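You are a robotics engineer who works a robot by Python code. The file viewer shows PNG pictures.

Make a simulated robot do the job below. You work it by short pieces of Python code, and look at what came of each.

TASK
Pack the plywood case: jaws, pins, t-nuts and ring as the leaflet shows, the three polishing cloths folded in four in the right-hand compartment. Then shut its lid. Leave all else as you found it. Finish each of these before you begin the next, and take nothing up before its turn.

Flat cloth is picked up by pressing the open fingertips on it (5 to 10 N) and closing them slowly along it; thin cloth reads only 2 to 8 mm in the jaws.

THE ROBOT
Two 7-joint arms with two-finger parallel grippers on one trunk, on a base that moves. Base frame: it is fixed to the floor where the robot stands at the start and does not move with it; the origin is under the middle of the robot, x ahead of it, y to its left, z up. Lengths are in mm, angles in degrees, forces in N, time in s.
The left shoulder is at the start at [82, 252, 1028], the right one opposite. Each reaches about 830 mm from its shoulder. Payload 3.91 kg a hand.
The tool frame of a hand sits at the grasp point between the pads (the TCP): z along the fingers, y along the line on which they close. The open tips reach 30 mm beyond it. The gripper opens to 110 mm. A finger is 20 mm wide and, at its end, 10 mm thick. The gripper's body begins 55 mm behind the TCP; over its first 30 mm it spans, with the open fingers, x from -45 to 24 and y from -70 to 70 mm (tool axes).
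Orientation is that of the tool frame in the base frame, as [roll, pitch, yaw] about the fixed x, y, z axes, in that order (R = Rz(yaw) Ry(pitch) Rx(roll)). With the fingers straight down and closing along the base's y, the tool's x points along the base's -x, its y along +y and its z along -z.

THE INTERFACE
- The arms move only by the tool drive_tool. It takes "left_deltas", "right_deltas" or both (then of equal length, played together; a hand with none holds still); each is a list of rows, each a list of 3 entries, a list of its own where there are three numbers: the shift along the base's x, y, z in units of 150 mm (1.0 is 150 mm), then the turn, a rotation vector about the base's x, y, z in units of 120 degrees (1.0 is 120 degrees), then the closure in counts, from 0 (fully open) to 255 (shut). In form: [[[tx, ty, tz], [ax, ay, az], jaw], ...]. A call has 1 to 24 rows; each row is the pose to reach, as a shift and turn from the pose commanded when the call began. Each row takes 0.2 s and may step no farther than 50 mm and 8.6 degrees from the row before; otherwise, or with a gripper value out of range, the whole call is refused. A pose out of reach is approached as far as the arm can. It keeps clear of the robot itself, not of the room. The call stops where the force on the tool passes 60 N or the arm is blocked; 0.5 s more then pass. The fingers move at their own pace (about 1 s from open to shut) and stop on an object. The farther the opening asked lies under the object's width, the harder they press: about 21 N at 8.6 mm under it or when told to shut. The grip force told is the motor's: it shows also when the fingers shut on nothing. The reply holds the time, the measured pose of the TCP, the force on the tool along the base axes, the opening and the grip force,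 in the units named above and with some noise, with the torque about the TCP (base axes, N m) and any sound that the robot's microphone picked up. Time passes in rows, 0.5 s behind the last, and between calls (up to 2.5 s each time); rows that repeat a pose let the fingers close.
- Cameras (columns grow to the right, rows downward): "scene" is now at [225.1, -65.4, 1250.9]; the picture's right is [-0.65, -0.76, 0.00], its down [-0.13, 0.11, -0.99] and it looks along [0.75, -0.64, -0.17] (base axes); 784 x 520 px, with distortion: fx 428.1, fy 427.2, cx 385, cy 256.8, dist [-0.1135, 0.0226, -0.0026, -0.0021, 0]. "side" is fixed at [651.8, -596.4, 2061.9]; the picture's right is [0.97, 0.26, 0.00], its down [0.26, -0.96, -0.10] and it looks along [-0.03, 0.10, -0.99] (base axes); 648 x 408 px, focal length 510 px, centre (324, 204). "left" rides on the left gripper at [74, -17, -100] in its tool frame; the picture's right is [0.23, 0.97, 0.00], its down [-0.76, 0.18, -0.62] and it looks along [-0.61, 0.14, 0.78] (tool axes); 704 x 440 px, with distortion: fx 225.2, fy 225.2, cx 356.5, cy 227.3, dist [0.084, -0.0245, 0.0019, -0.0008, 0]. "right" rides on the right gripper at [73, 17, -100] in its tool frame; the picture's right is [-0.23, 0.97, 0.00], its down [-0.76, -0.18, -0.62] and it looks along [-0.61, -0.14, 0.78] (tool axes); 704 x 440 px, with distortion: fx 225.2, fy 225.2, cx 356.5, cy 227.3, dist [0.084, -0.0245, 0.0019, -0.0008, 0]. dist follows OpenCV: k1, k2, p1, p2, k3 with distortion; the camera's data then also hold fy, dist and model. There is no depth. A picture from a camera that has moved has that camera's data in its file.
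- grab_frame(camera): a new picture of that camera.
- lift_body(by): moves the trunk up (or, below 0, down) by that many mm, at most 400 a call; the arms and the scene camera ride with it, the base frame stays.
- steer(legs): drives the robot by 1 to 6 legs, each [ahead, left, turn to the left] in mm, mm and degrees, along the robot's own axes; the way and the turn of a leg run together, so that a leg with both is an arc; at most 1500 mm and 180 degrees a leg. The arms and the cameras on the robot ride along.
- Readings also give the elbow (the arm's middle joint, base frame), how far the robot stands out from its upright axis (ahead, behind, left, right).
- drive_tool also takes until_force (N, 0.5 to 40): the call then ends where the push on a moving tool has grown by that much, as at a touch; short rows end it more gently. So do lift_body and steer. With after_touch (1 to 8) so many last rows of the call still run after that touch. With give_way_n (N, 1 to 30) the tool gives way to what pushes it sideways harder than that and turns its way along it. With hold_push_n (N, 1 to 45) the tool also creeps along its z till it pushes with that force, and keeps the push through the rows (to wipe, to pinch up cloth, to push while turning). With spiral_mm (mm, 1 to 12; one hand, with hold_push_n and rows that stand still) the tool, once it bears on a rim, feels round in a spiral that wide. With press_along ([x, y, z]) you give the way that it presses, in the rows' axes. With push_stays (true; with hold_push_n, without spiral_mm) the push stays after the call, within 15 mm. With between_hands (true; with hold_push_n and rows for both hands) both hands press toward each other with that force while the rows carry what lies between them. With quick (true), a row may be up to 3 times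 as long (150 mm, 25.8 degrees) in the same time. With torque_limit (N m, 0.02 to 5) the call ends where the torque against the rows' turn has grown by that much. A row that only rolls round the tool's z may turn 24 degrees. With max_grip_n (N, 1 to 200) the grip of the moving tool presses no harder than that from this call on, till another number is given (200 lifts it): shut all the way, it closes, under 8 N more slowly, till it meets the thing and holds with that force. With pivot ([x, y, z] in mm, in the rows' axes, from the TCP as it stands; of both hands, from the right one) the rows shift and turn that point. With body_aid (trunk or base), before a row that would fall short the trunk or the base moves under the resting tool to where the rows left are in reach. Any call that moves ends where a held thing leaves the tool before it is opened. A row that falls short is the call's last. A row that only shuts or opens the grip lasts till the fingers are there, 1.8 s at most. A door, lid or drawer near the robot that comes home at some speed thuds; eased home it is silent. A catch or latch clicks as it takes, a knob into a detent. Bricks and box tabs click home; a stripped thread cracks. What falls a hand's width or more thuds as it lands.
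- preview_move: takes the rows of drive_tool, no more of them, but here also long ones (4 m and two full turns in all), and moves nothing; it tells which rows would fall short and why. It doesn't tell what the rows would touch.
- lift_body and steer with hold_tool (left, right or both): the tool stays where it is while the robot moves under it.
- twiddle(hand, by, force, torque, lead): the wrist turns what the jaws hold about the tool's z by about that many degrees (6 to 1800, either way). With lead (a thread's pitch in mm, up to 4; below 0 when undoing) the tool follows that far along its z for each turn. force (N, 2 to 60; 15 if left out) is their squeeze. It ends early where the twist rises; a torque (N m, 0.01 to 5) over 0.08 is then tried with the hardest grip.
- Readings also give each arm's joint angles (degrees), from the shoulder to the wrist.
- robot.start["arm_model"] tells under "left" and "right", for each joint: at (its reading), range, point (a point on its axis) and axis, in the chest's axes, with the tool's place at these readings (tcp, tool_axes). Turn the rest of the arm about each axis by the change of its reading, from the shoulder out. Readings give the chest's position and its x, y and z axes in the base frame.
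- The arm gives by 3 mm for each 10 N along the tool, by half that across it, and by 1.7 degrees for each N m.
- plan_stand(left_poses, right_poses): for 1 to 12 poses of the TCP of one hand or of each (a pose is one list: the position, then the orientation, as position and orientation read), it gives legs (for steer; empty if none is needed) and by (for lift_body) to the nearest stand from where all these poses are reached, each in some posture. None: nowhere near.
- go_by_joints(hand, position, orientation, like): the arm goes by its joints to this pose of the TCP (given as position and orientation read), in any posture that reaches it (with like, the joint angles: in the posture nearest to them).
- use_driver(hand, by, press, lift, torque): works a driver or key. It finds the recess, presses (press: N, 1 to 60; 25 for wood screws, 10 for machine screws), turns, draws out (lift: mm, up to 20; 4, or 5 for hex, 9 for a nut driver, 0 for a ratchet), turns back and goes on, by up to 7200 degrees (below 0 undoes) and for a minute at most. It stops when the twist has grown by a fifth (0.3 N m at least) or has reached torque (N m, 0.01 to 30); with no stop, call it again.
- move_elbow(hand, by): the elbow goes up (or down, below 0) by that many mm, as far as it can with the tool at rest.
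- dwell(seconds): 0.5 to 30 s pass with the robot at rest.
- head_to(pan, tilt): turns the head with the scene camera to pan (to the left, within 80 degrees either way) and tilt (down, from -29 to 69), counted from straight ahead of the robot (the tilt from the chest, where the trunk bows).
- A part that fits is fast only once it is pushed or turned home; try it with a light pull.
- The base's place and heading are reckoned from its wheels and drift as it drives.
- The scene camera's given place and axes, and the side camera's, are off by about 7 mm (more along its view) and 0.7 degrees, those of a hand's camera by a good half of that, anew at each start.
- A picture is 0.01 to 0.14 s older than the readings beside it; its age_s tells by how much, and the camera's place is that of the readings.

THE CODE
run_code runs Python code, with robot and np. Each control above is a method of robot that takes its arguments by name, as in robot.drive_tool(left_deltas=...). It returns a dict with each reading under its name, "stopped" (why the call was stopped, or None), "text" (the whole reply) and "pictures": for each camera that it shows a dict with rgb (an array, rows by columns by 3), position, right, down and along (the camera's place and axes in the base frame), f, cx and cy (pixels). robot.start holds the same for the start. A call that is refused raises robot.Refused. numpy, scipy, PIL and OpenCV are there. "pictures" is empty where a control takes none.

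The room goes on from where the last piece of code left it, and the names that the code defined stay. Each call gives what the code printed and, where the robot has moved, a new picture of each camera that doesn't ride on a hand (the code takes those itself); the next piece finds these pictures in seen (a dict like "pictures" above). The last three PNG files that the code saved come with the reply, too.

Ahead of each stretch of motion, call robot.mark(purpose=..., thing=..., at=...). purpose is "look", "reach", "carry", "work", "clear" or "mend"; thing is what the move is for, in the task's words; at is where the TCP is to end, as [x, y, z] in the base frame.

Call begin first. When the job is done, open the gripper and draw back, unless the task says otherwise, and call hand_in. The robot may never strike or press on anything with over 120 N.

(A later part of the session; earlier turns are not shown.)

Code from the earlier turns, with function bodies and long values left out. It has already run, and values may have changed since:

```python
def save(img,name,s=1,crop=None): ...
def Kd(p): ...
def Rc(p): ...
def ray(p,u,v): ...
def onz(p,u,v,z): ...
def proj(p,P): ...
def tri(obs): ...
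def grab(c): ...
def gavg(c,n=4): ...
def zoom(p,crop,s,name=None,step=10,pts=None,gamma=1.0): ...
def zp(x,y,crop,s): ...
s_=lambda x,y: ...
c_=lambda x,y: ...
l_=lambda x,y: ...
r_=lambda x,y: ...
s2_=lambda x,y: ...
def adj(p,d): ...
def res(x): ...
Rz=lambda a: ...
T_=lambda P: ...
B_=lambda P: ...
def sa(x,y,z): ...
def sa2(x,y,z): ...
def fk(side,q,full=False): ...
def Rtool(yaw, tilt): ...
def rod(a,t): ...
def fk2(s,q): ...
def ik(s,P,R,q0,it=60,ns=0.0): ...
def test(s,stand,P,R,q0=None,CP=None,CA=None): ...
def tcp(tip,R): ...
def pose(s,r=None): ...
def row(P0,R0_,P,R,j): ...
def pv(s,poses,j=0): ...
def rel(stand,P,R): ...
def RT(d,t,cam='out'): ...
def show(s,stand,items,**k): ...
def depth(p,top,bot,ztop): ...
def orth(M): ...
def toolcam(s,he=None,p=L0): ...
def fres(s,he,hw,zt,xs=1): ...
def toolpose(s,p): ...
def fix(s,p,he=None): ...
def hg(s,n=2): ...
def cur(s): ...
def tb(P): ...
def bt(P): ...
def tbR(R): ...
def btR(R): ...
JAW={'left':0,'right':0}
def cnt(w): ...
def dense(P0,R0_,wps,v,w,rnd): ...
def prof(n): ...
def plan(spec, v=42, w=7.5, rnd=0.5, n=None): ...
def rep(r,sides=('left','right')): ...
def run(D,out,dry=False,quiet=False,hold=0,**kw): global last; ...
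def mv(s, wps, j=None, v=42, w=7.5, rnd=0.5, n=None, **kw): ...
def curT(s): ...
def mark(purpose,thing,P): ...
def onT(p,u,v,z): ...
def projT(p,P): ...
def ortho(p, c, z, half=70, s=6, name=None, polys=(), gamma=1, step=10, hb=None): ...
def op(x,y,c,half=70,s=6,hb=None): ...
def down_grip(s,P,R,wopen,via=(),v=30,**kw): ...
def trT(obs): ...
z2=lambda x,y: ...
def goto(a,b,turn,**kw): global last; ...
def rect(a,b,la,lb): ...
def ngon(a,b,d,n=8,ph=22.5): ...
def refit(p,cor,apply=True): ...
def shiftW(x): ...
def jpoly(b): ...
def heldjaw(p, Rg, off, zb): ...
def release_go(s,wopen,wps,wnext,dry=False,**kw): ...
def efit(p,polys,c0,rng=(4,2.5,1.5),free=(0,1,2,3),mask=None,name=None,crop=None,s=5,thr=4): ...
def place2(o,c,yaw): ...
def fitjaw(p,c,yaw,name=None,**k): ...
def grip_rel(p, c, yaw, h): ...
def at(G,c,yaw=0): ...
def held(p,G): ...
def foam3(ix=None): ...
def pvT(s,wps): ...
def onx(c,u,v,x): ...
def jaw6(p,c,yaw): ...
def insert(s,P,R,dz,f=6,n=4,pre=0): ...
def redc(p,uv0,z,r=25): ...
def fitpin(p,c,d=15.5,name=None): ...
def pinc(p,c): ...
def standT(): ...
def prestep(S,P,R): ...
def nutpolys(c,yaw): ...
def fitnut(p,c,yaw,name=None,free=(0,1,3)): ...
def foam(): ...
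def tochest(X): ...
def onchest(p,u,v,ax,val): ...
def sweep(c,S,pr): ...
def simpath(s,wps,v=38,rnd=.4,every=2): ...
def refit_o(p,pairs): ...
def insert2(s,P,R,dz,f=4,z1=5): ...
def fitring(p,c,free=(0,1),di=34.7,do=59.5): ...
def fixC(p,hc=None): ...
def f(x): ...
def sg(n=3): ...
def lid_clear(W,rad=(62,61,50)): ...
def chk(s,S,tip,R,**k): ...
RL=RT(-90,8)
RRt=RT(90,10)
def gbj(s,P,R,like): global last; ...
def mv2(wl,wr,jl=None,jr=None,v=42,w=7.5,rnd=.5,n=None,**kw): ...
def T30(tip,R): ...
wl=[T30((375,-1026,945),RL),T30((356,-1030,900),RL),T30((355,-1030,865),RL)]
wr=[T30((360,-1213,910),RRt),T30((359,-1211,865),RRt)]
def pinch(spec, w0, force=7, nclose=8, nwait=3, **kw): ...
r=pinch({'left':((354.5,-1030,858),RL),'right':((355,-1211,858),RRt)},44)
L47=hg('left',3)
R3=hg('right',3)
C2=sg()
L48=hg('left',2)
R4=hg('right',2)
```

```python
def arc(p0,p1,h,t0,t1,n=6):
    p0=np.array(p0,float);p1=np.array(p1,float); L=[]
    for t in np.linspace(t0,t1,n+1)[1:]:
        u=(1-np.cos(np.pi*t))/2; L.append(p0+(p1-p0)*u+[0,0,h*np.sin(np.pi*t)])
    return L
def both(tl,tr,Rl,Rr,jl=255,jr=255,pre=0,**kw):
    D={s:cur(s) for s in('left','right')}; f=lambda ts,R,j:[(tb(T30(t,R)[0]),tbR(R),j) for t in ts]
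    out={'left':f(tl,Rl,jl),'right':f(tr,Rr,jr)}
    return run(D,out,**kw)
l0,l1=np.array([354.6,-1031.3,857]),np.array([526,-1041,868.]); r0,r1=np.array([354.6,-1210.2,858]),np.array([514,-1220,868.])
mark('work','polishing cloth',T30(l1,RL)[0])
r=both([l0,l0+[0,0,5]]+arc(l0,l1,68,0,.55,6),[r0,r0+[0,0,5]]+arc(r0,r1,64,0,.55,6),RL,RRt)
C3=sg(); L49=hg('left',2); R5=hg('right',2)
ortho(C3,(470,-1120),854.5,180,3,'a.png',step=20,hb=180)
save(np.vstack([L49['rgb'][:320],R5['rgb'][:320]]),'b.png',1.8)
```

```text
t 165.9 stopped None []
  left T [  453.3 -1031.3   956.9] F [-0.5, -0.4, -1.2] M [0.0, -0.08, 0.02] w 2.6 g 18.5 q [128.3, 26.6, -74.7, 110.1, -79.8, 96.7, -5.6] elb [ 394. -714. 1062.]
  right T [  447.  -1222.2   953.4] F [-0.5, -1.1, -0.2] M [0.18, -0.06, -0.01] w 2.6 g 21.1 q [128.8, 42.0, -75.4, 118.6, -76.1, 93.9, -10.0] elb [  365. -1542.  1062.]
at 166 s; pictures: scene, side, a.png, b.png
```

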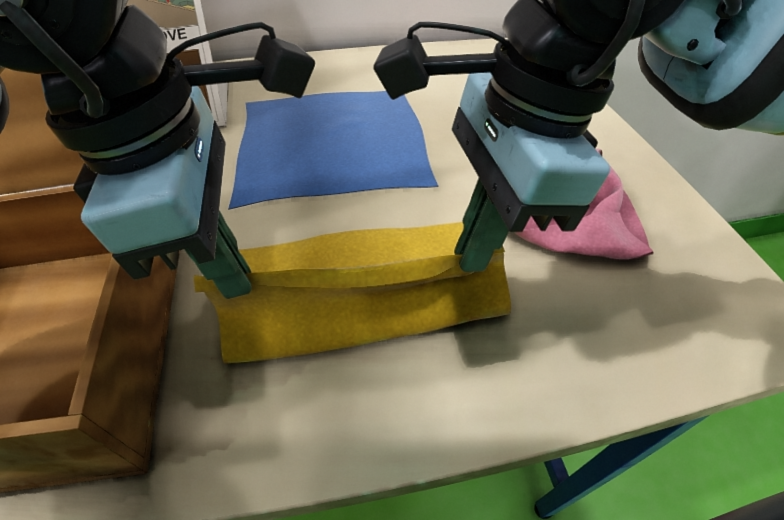

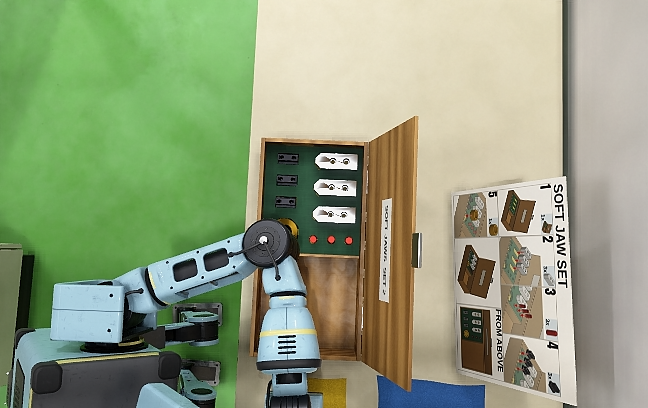

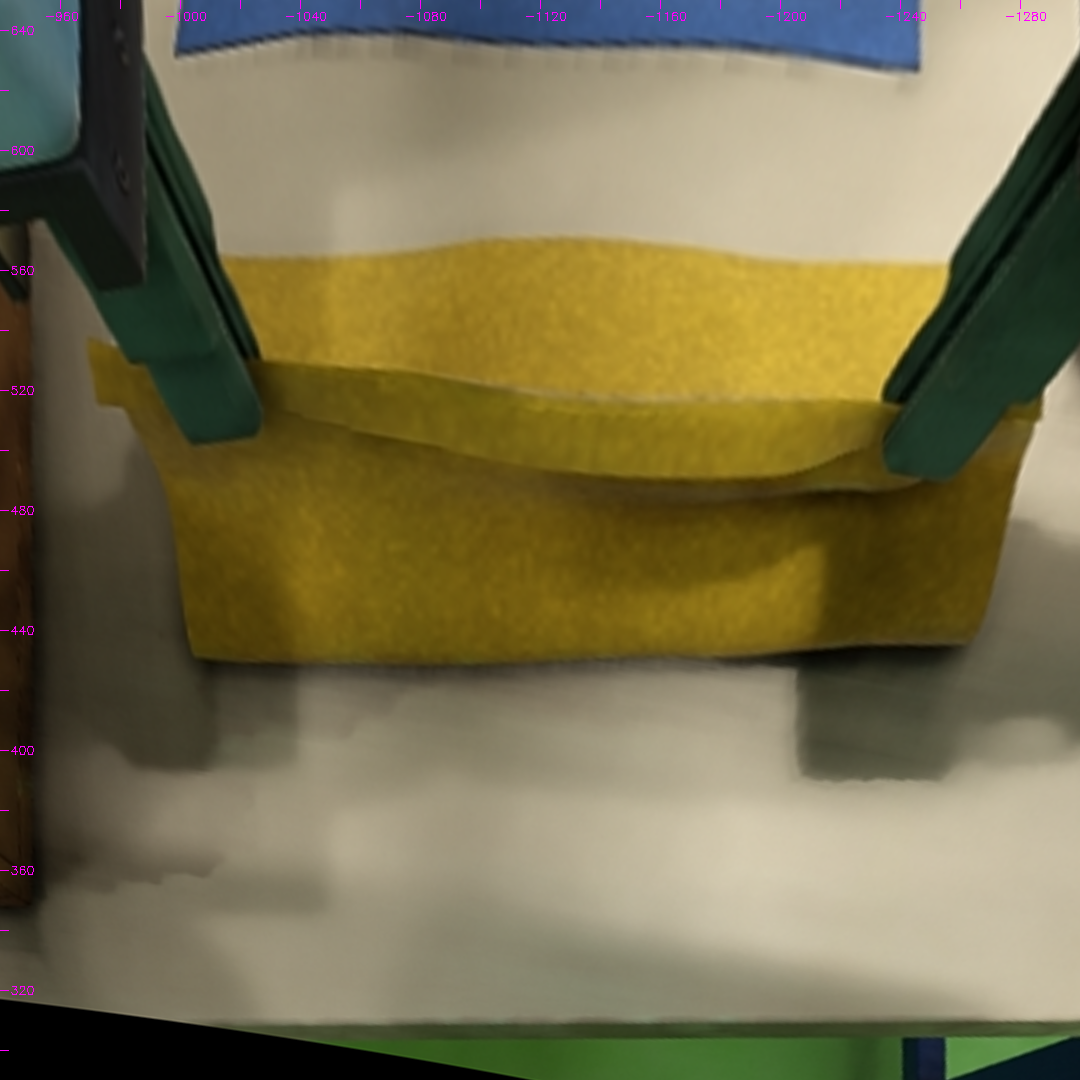

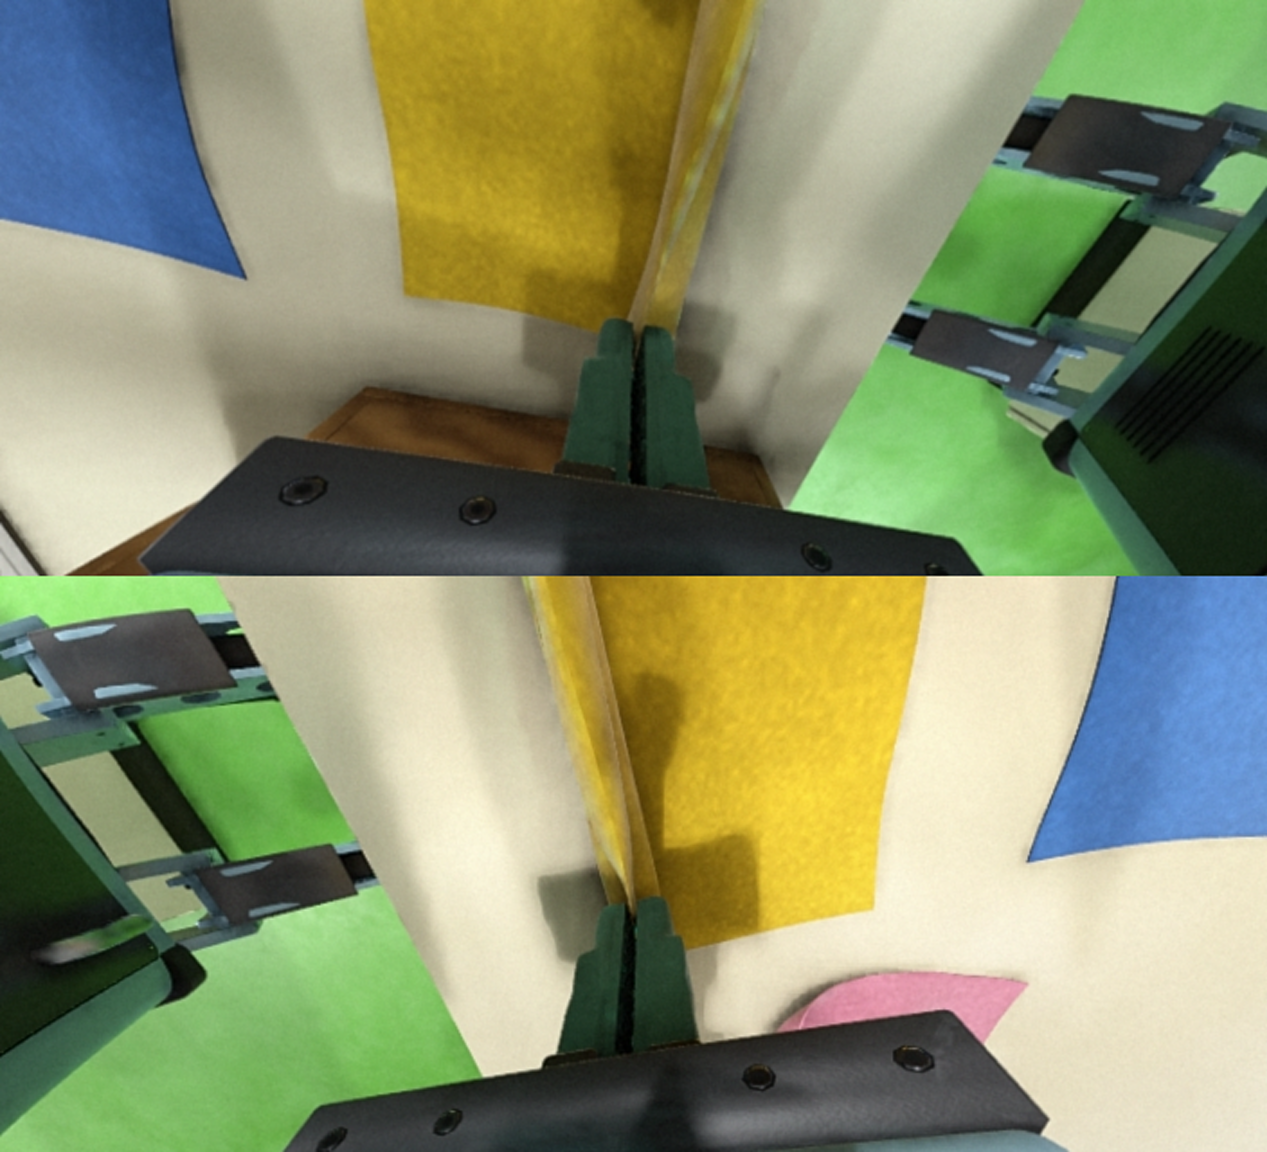

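```python
fl=onT(L49,*zp(404,296,(0,0),1.8),854.5); fr=onT(R5,*zp(874,909-576,(0,0),1.8),854.5); print(fl,fr)
l1=np.array([fl[0]-40,fl[1]-34.3,869.]); r1=np.array([fr[0]-41,fr[1]+32.8,869.]); print(l1,r1)
r=both(arc(l0,l1,66,.55,1,6),arc(r0,r1,62,.55,1,6),RL,RRt)
C4=sg(); L50=hg('left',2); R6=hg('right',2)
ortho(C4,(490,-1125),856,120,4,'a.png',step=20,hb=170)
save(np.vstack([L50['rgb'][:320],R6['rgb'][:320]]),'b.png',1.8)
```

```text
[  562.48413851 -1008.03513219   854.5       ] [  557.67235501 -1257.69984951   854.5       ]
[  522.48413851 -1042.33513219   869.        ] [  516.67235501 -1224.89984951   869.        ]
t 167.6 stopped None []
  left T [  523.9 -1038.1   897.6] F [-0.1, -0.3, -0.6] M [-0.02, -0.04, 0.01] w 2.6 g 18.4 q [123.4, 23.0, -79.9, 96.2, -87.0, 92.4, -17.5] elb [ 402. -733. 1032.]
  right T [  517.1 -1230.1   899.2] F [0.4, -0.3, 0.3] M [0.12, 0.04, 0.0] w 2.6 g 21.0 q [122.9, 39.6, -78.8, 106.3, -84.6, 91.3, -21.8] elb [  376. -1531.  1032.]
at 168 s; pictures: scene, side, a.png, b.png
```

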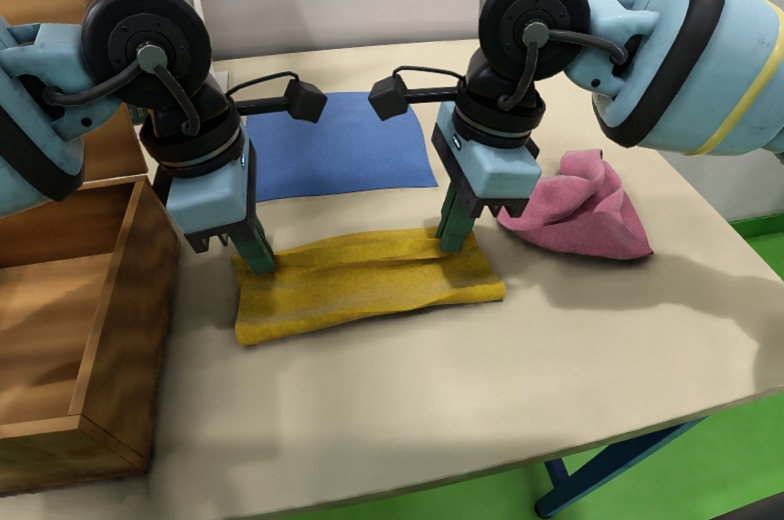

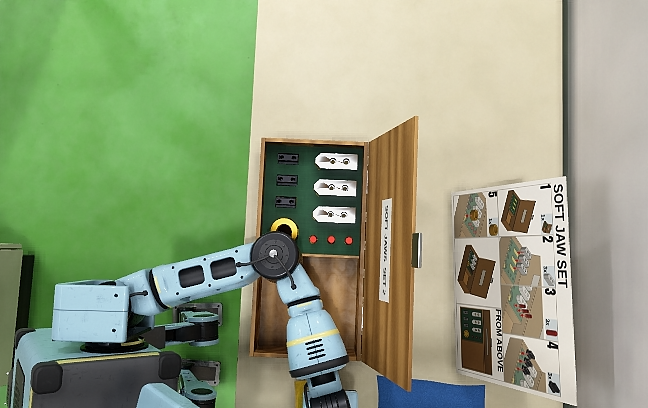

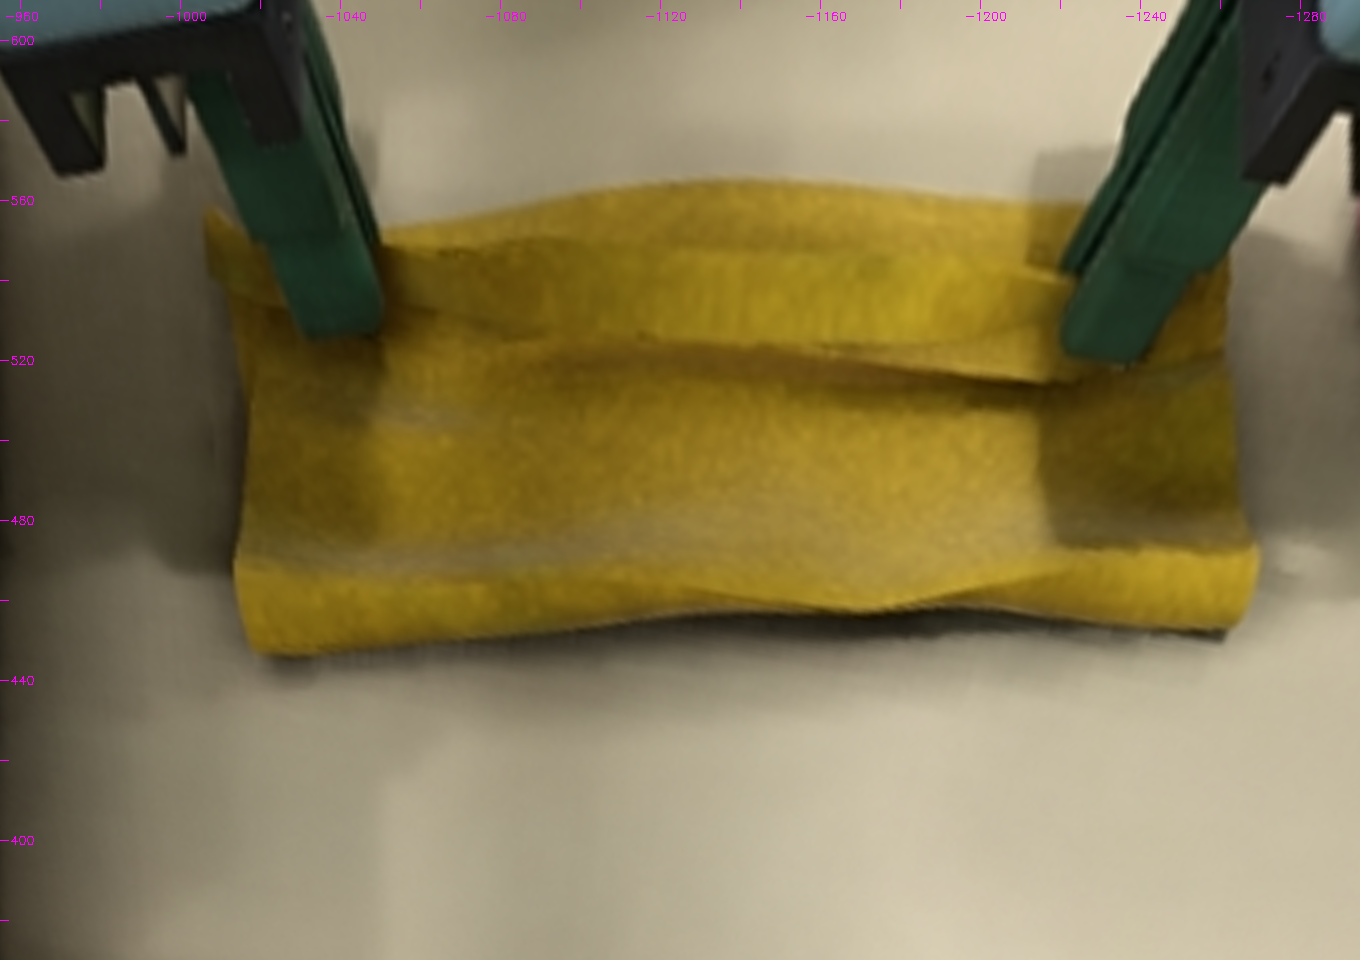

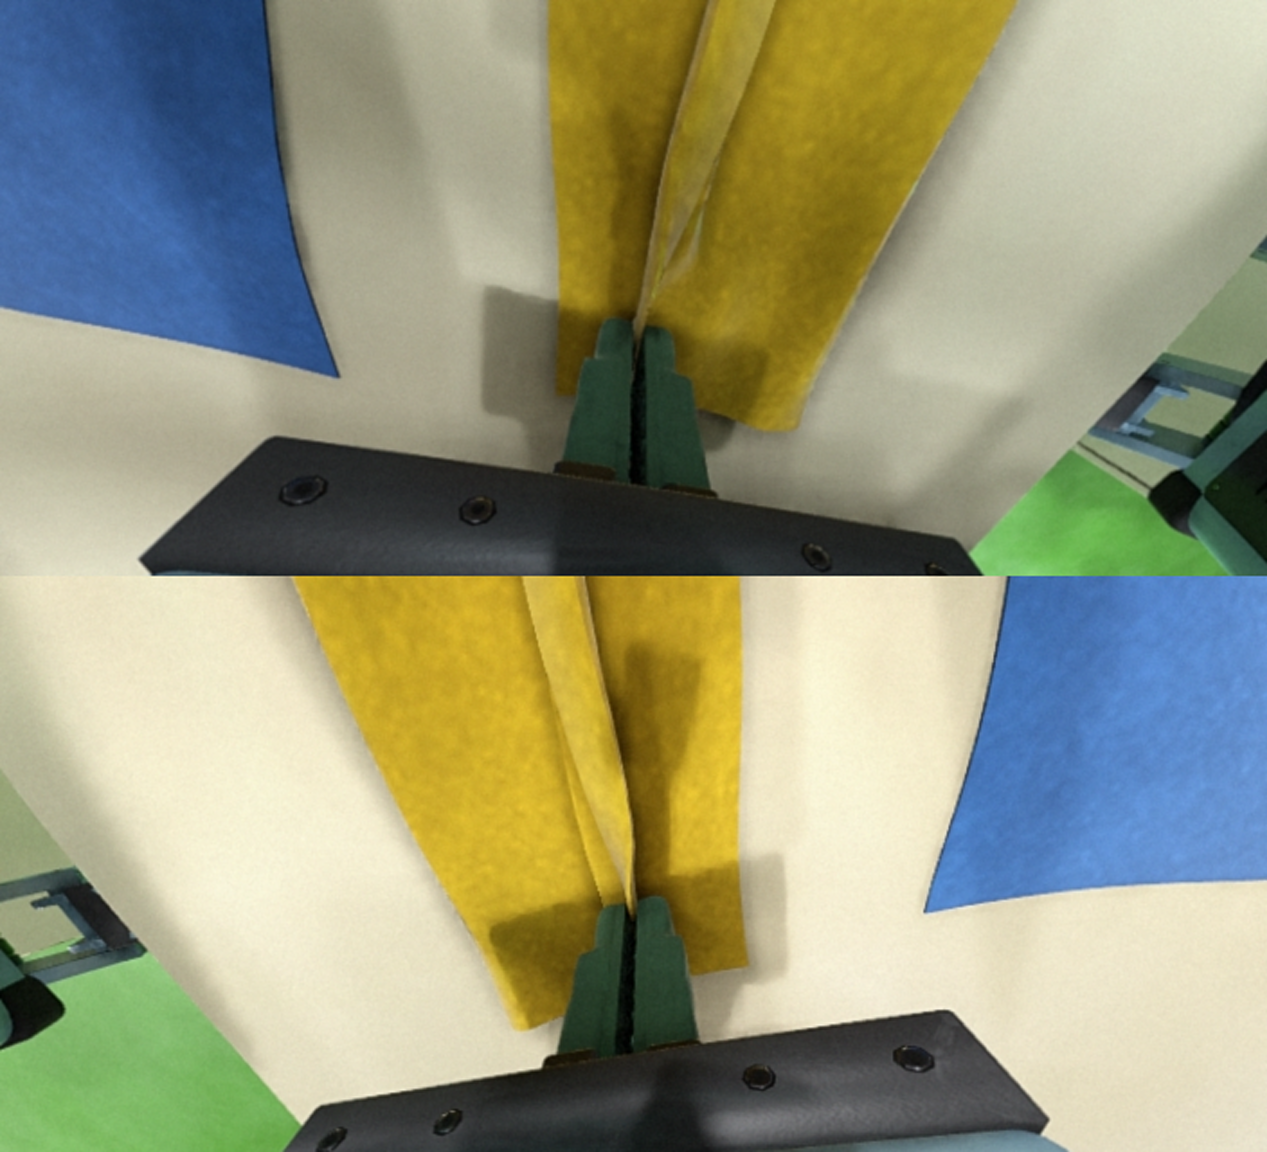

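```python
fl=onT(L50,*zp(556,395,(0,0),1.8),854.5); fr=onT(R6,*zp(748,966-576,(0,0),1.8),854.5); print(fl,fr)
l2=np.array([fl[0]-35,l1[1],869.]); r2=np.array([fr[0]-40,r1[1],869.])
D={s:cur(s) for s in('left','right')}
def seq(p,R): 
    pts=[(p,255),(p,cnt(36)),(p+[3,0,4],cnt(44)),(p+[7,0,16],cnt(44)),(p+[9,0,36],cnt(44)),(p+[6,0,58],cnt(44))]
    return [(tb(T30(t,R)[0]),tbR(R),j) for t,j in pts]
mark('clear','polishing cloth',T30(l2+[6,0,58],RL)[0])
r=run(D,{'left':seq(l2,RL),'right':seq(r2,RRt)})
C5=sg(); L51=hg('left',2); R7=hg('right',2)
ortho(C5,(490,-1125),857,120,4,'a.png',step=20,hb=170)
save(np.vstack([L51['rgb'][:320],R7['rgb'][:320]]),'b.png',1.8)
```

```text
[  548.61151024 -1009.24744661   854.5       ] [  556.56505909 -1258.03074593   854.5       ]
t 169.7 stopped None []
  left T [  519.4 -1036.1   956.1] F [-0.1, -0.3, -0.7] M [0.01, -0.02, 0.0] w 43.6 g 0.0 q [128.2, 22.6, -76.2, 95.1, -82.3, 97.0, -17.2] elb [ 402. -735. 1062.]
  right T [  522.5 -1230.5   955.9] F [0.1, -0.5, -0.8] M [0.08, 0.01, 0.0] w 43.8 g 0.0 q [128.5, 38.1, -76.6, 102.2, -78.7, 95.7, -22.7] elb [  378. -1523.  1061.]
at 170 s; pictures: scene, side, a.png, b.png
```

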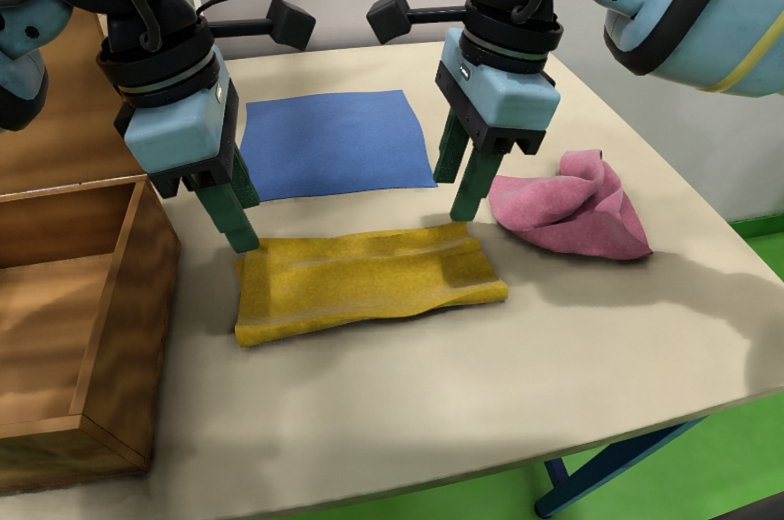

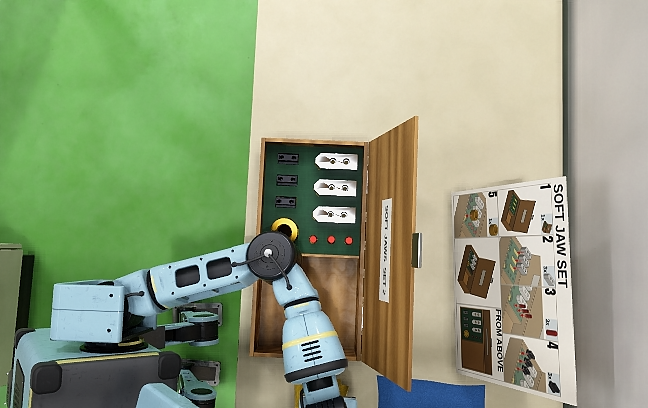

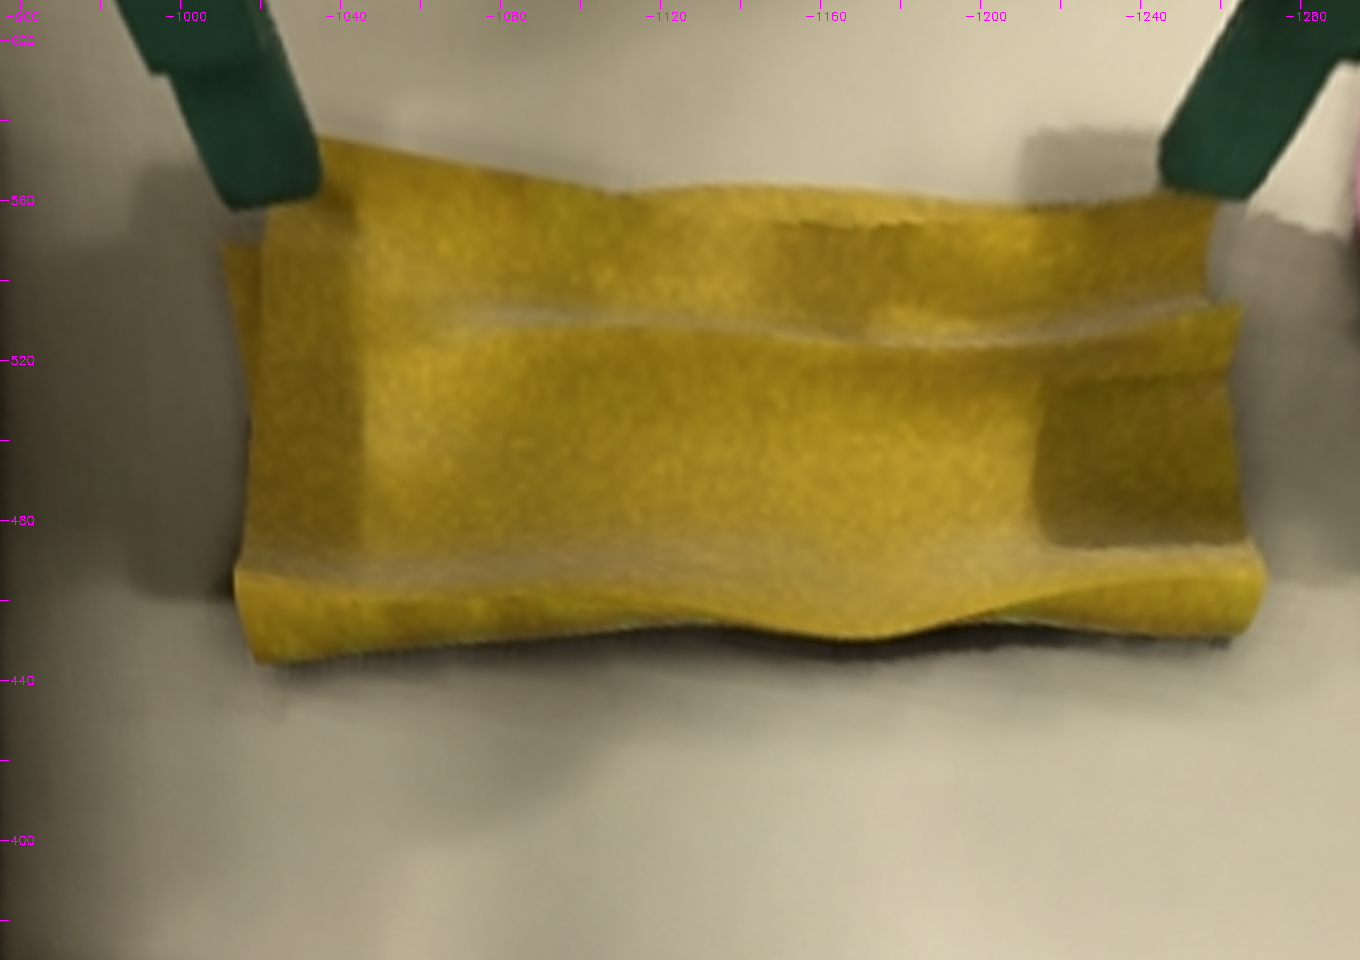

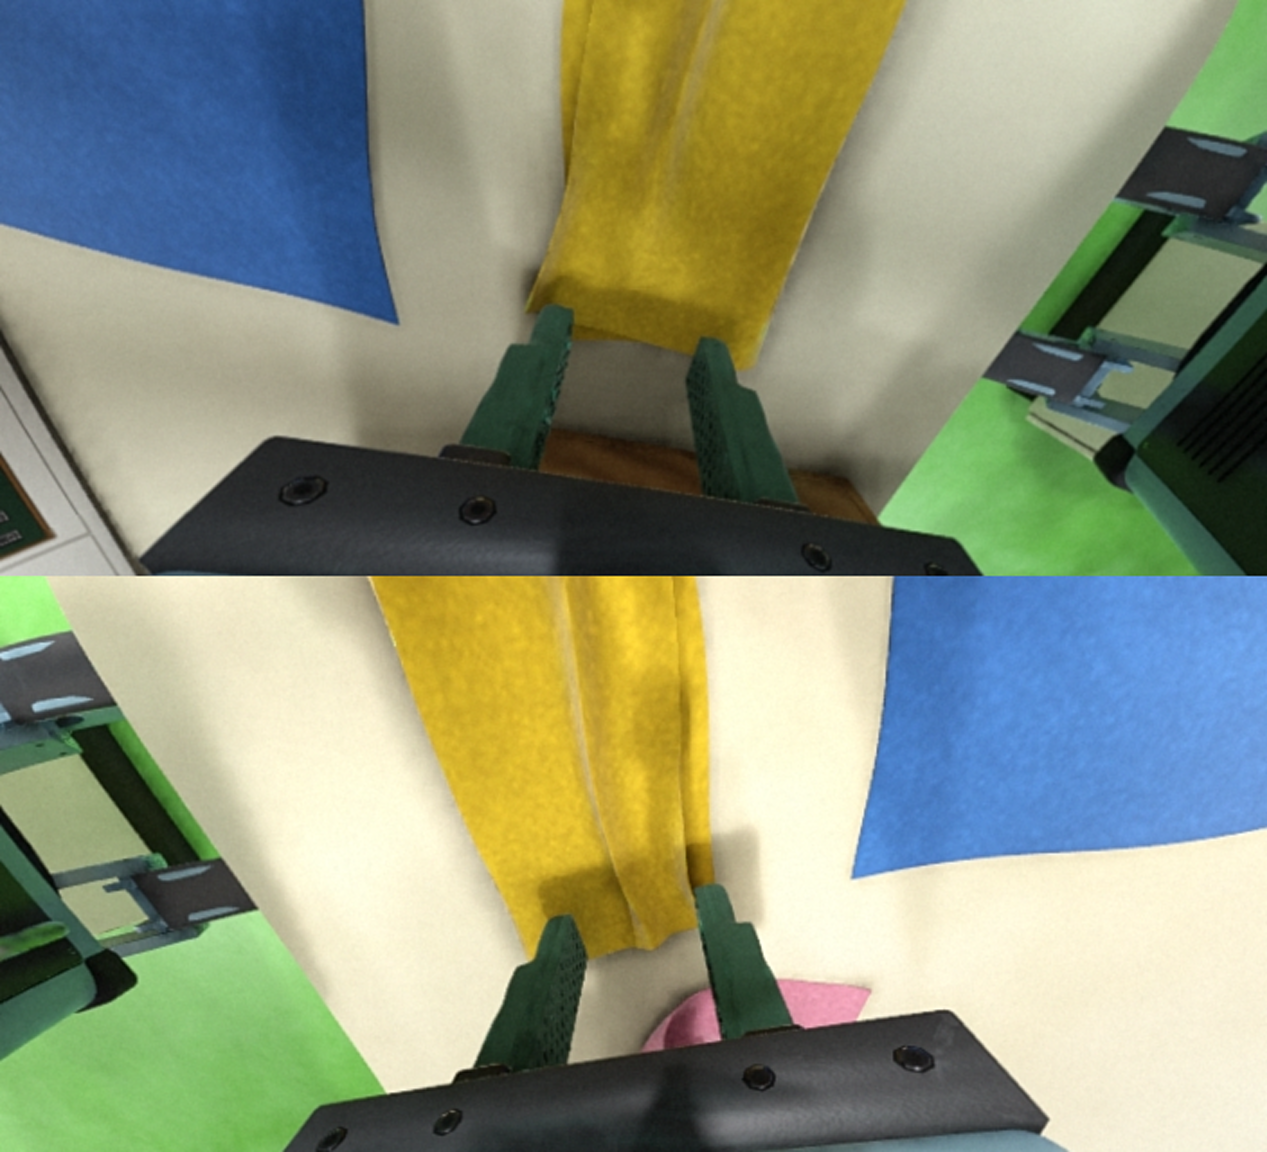

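```python
R0v=RT(0,0)
wl=[T30((508,-1090,935),RT(-45,4)),T30((503,-1138,905),R0v),T30((503,-1138,880),R0v)]
wr=[T30((520,-1310,955),RRt),T30((515,-1360,970),RRt)]
if 'every row' in mv2(wl,wr,cnt(60),cnt(44),dry=True)['text']:
    mark('reach','polishing cloth',wl[-1][0])
    r=mv2(wl,wr,cnt(60),cnt(44))
    L52=hg('left',3); C6=sg()
    ortho(L52,(500,-1135),858,85,4,'a.png',step=20,hb=160)
    ortho(C6,(500,-1135),858,85,4,'b.png',step=20,hb=160)
```

```text
16 rows: every row is in reach
t 173.4 stopped None []
  left T [  503.7 -1137.    909.7] F [-0.2, -0.2, -0.8] M [0.02, -0.03, 0.01] w 59.6 g 0.2 q [131.0, 4.1, -86.9, 84.2, -83.5, 94.3, 79.3] elb [ 418. -841. 1074.]
  right T [  515.9 -1365.6   999.7] F [0.4, -0.8, 0.0] M [0.12, 0.04, -0.01] w 43.8 g 0.0 q [131.2, 55.1, -72.3, 102.0, -74.1, 104.0, -37.6] elb [  312. -1598.  1068.]
at 173 s; pictures: scene, side, a.png, b.png
```

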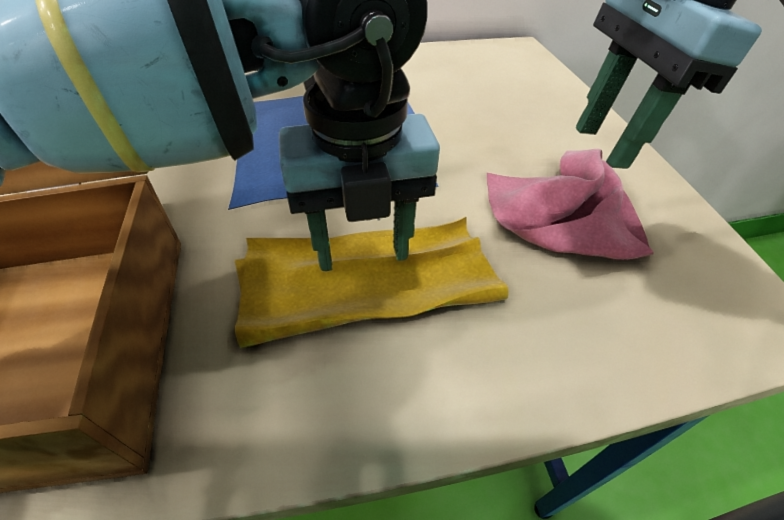

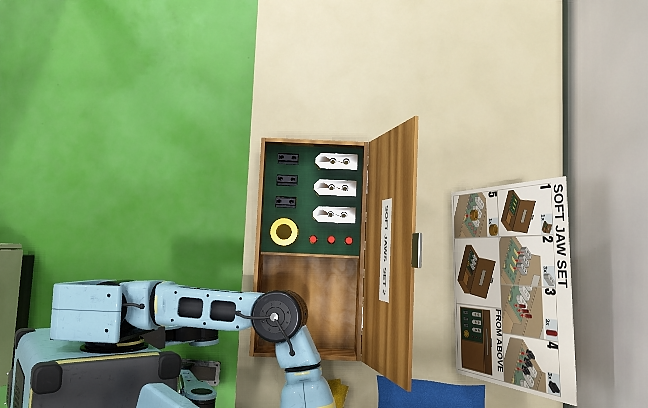

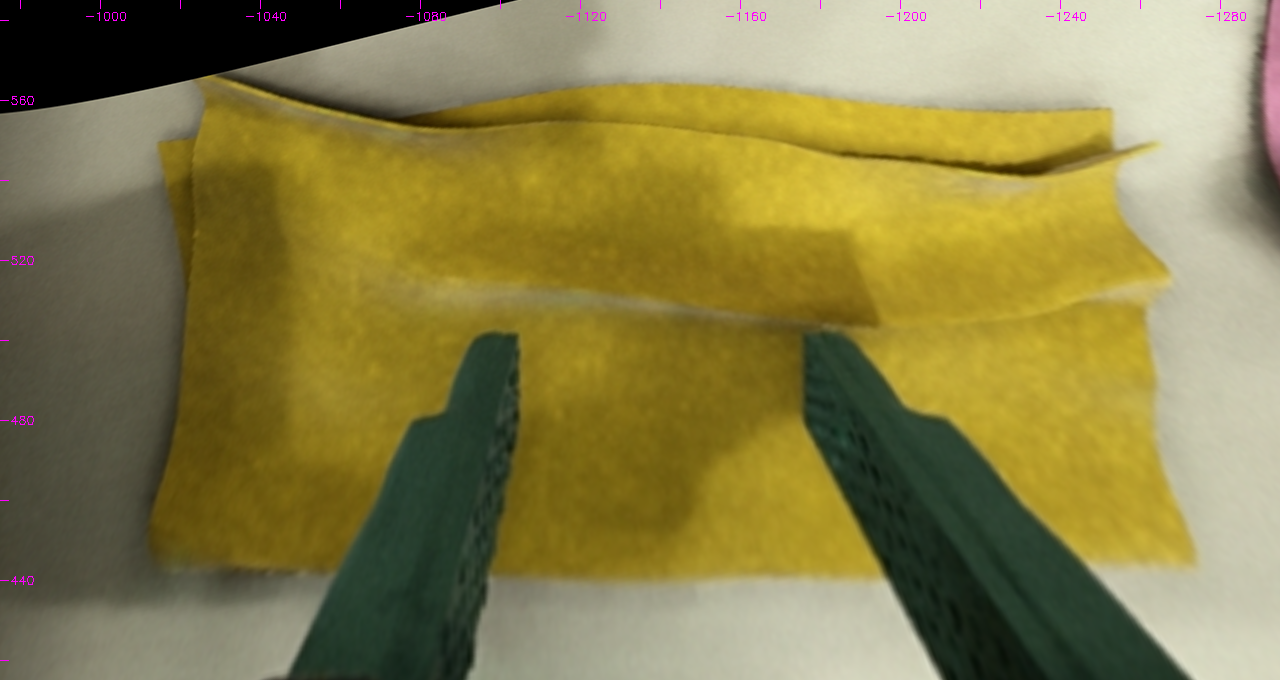

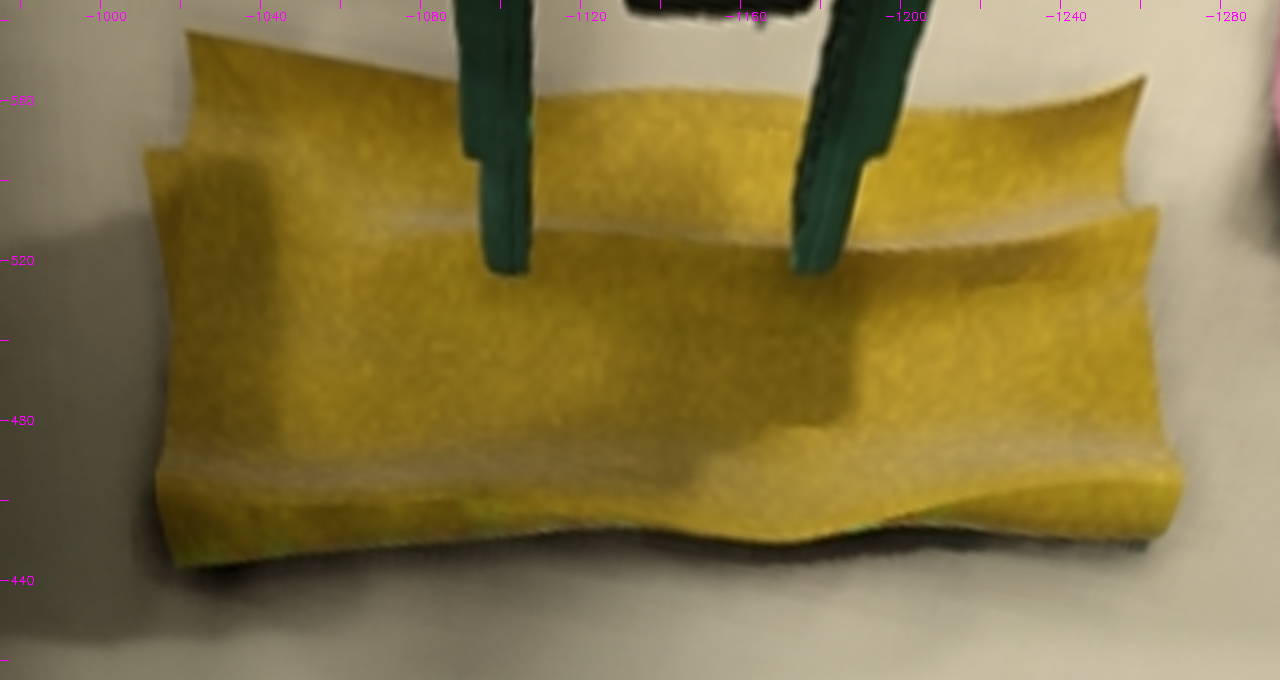

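```python
mark('work','polishing cloth',T30((500,-1139,857),R0v)[0])
r=pinch({'left':((500,-1139,861),R0v)},60,force=8,nclose=6,nwait=2)
L53=hg('left',3); C7=sg()
ortho(L53,(500,-1135),858,85,4,'a.png',step=20,hb=160)
ortho(C7,(500,-1135),858,85,4,'b.png',step=20,hb=160);
```

```text
t 176.6 stopped None []
  left T [  500.2 -1138.5   883.3] F [-0.2, 0.8, 8.6] M [0.03, -0.01, -0.01] w 9.7 g 20.1 q [128.7, 4.4, -88.6, 86.0, -86.1, 92.0, 80.4] elb [ 419. -841. 1060.]
left tip [  500.2 -1139.5   853.9]
at 177 s; pictures: scene, side, a.png, b.png
```

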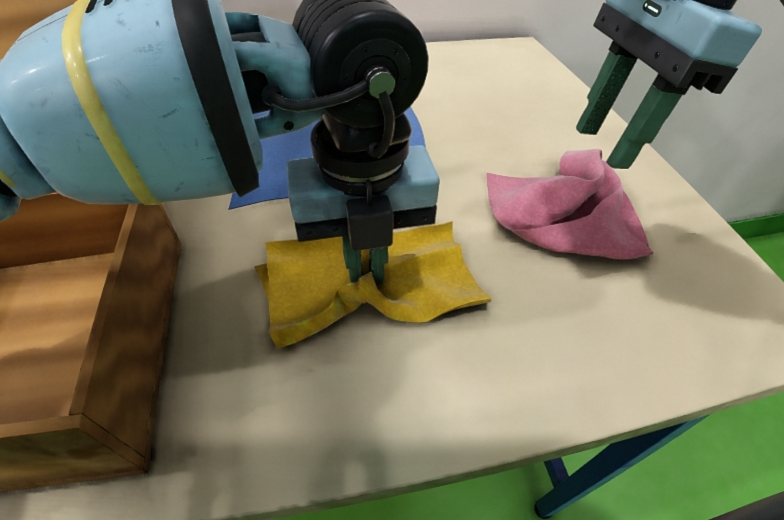

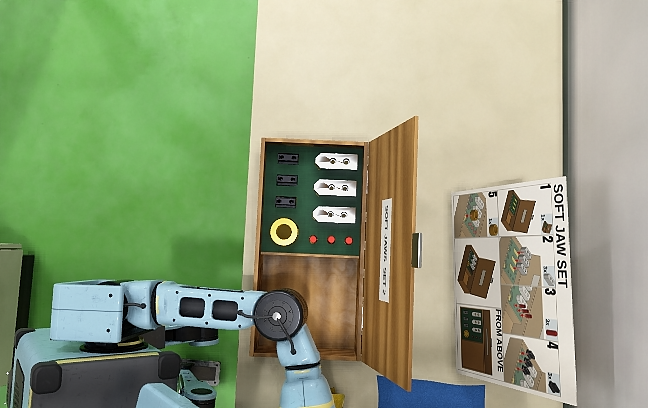

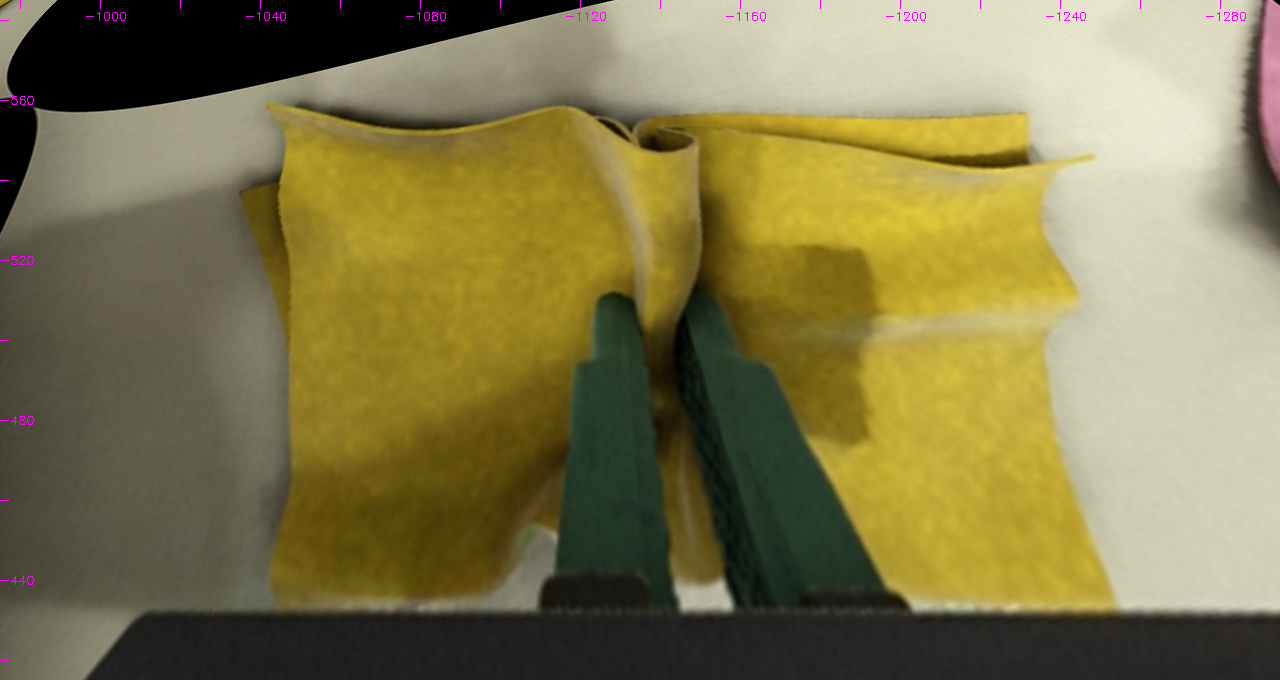

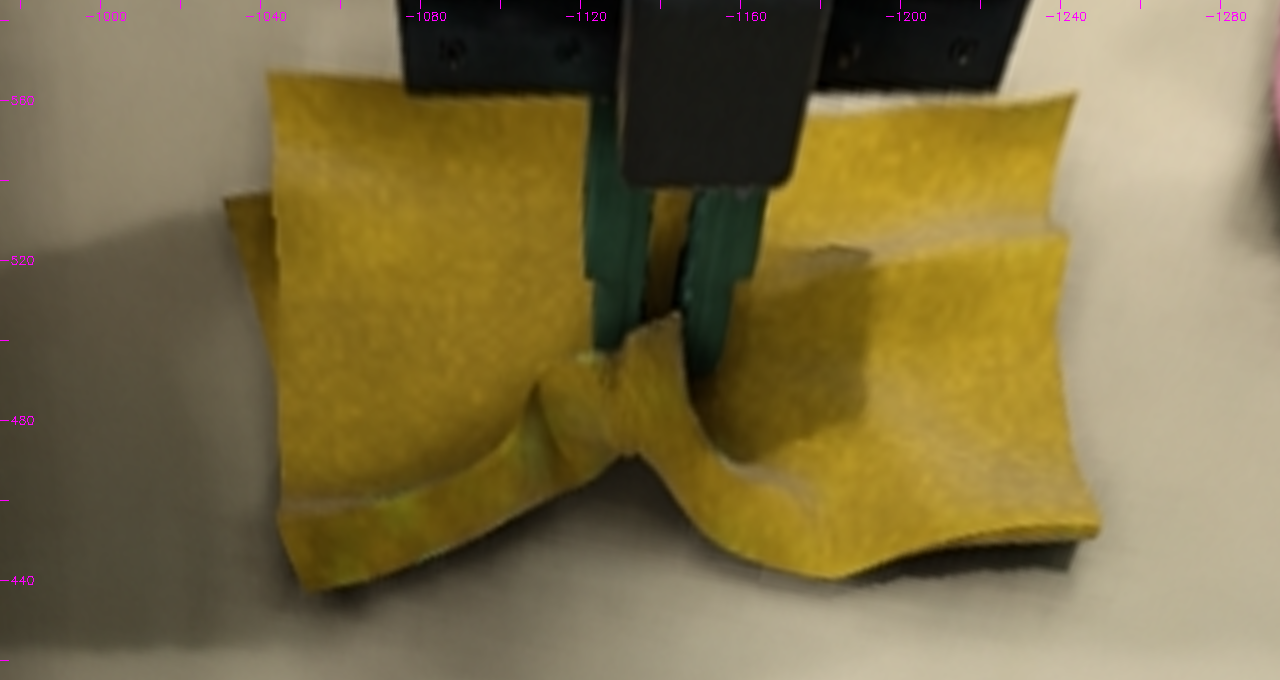

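```python
def mvt(s,tips,Rs,j=None,slow=0,**kw):
    Rs=Rs if isinstance(Rs,list) else [Rs]*len(tips)
    v=kw.pop('v',36);rnd=kw.pop('rnd',.5);w=kw.pop('w',7.5)
    D,out=plan({s:([(tb(T30(t,R)[0]),tbR(R)) for t,R in zip(tips,Rs)],j)},v,w,rnd)
    if slow: out[s]=[(D[s][0]+[0,0,1.5],D[s][1],JAW[s])]+out[s]
    return run(D,out,**kw)
mark('carry','polishing cloth',(467,-790,905))
r=mvt('left',[(500,-1139,920),(480,-1090,995)],R0v,slow=1,v=28)
L54=hg('left',3); C8=sg()
save(L54['rgb'][:320],'a.png',2); zoom(C8,(180,120,480,380),4,'b.png');
```

```text
t 178.9 stopped None []
  left T [  479.9 -1089.1  1020.7] F [-0.3, -0.2, -0.8] M [0.02, -0.03, 0.0] w 3.5 g 7.0 q [142.9, 11.4, -82.3, 89.2, -71.5, 101.3, 80.0] elb [ 399. -799. 1142.]
at 179 s; pictures: scene, side, a.png, b.png
```

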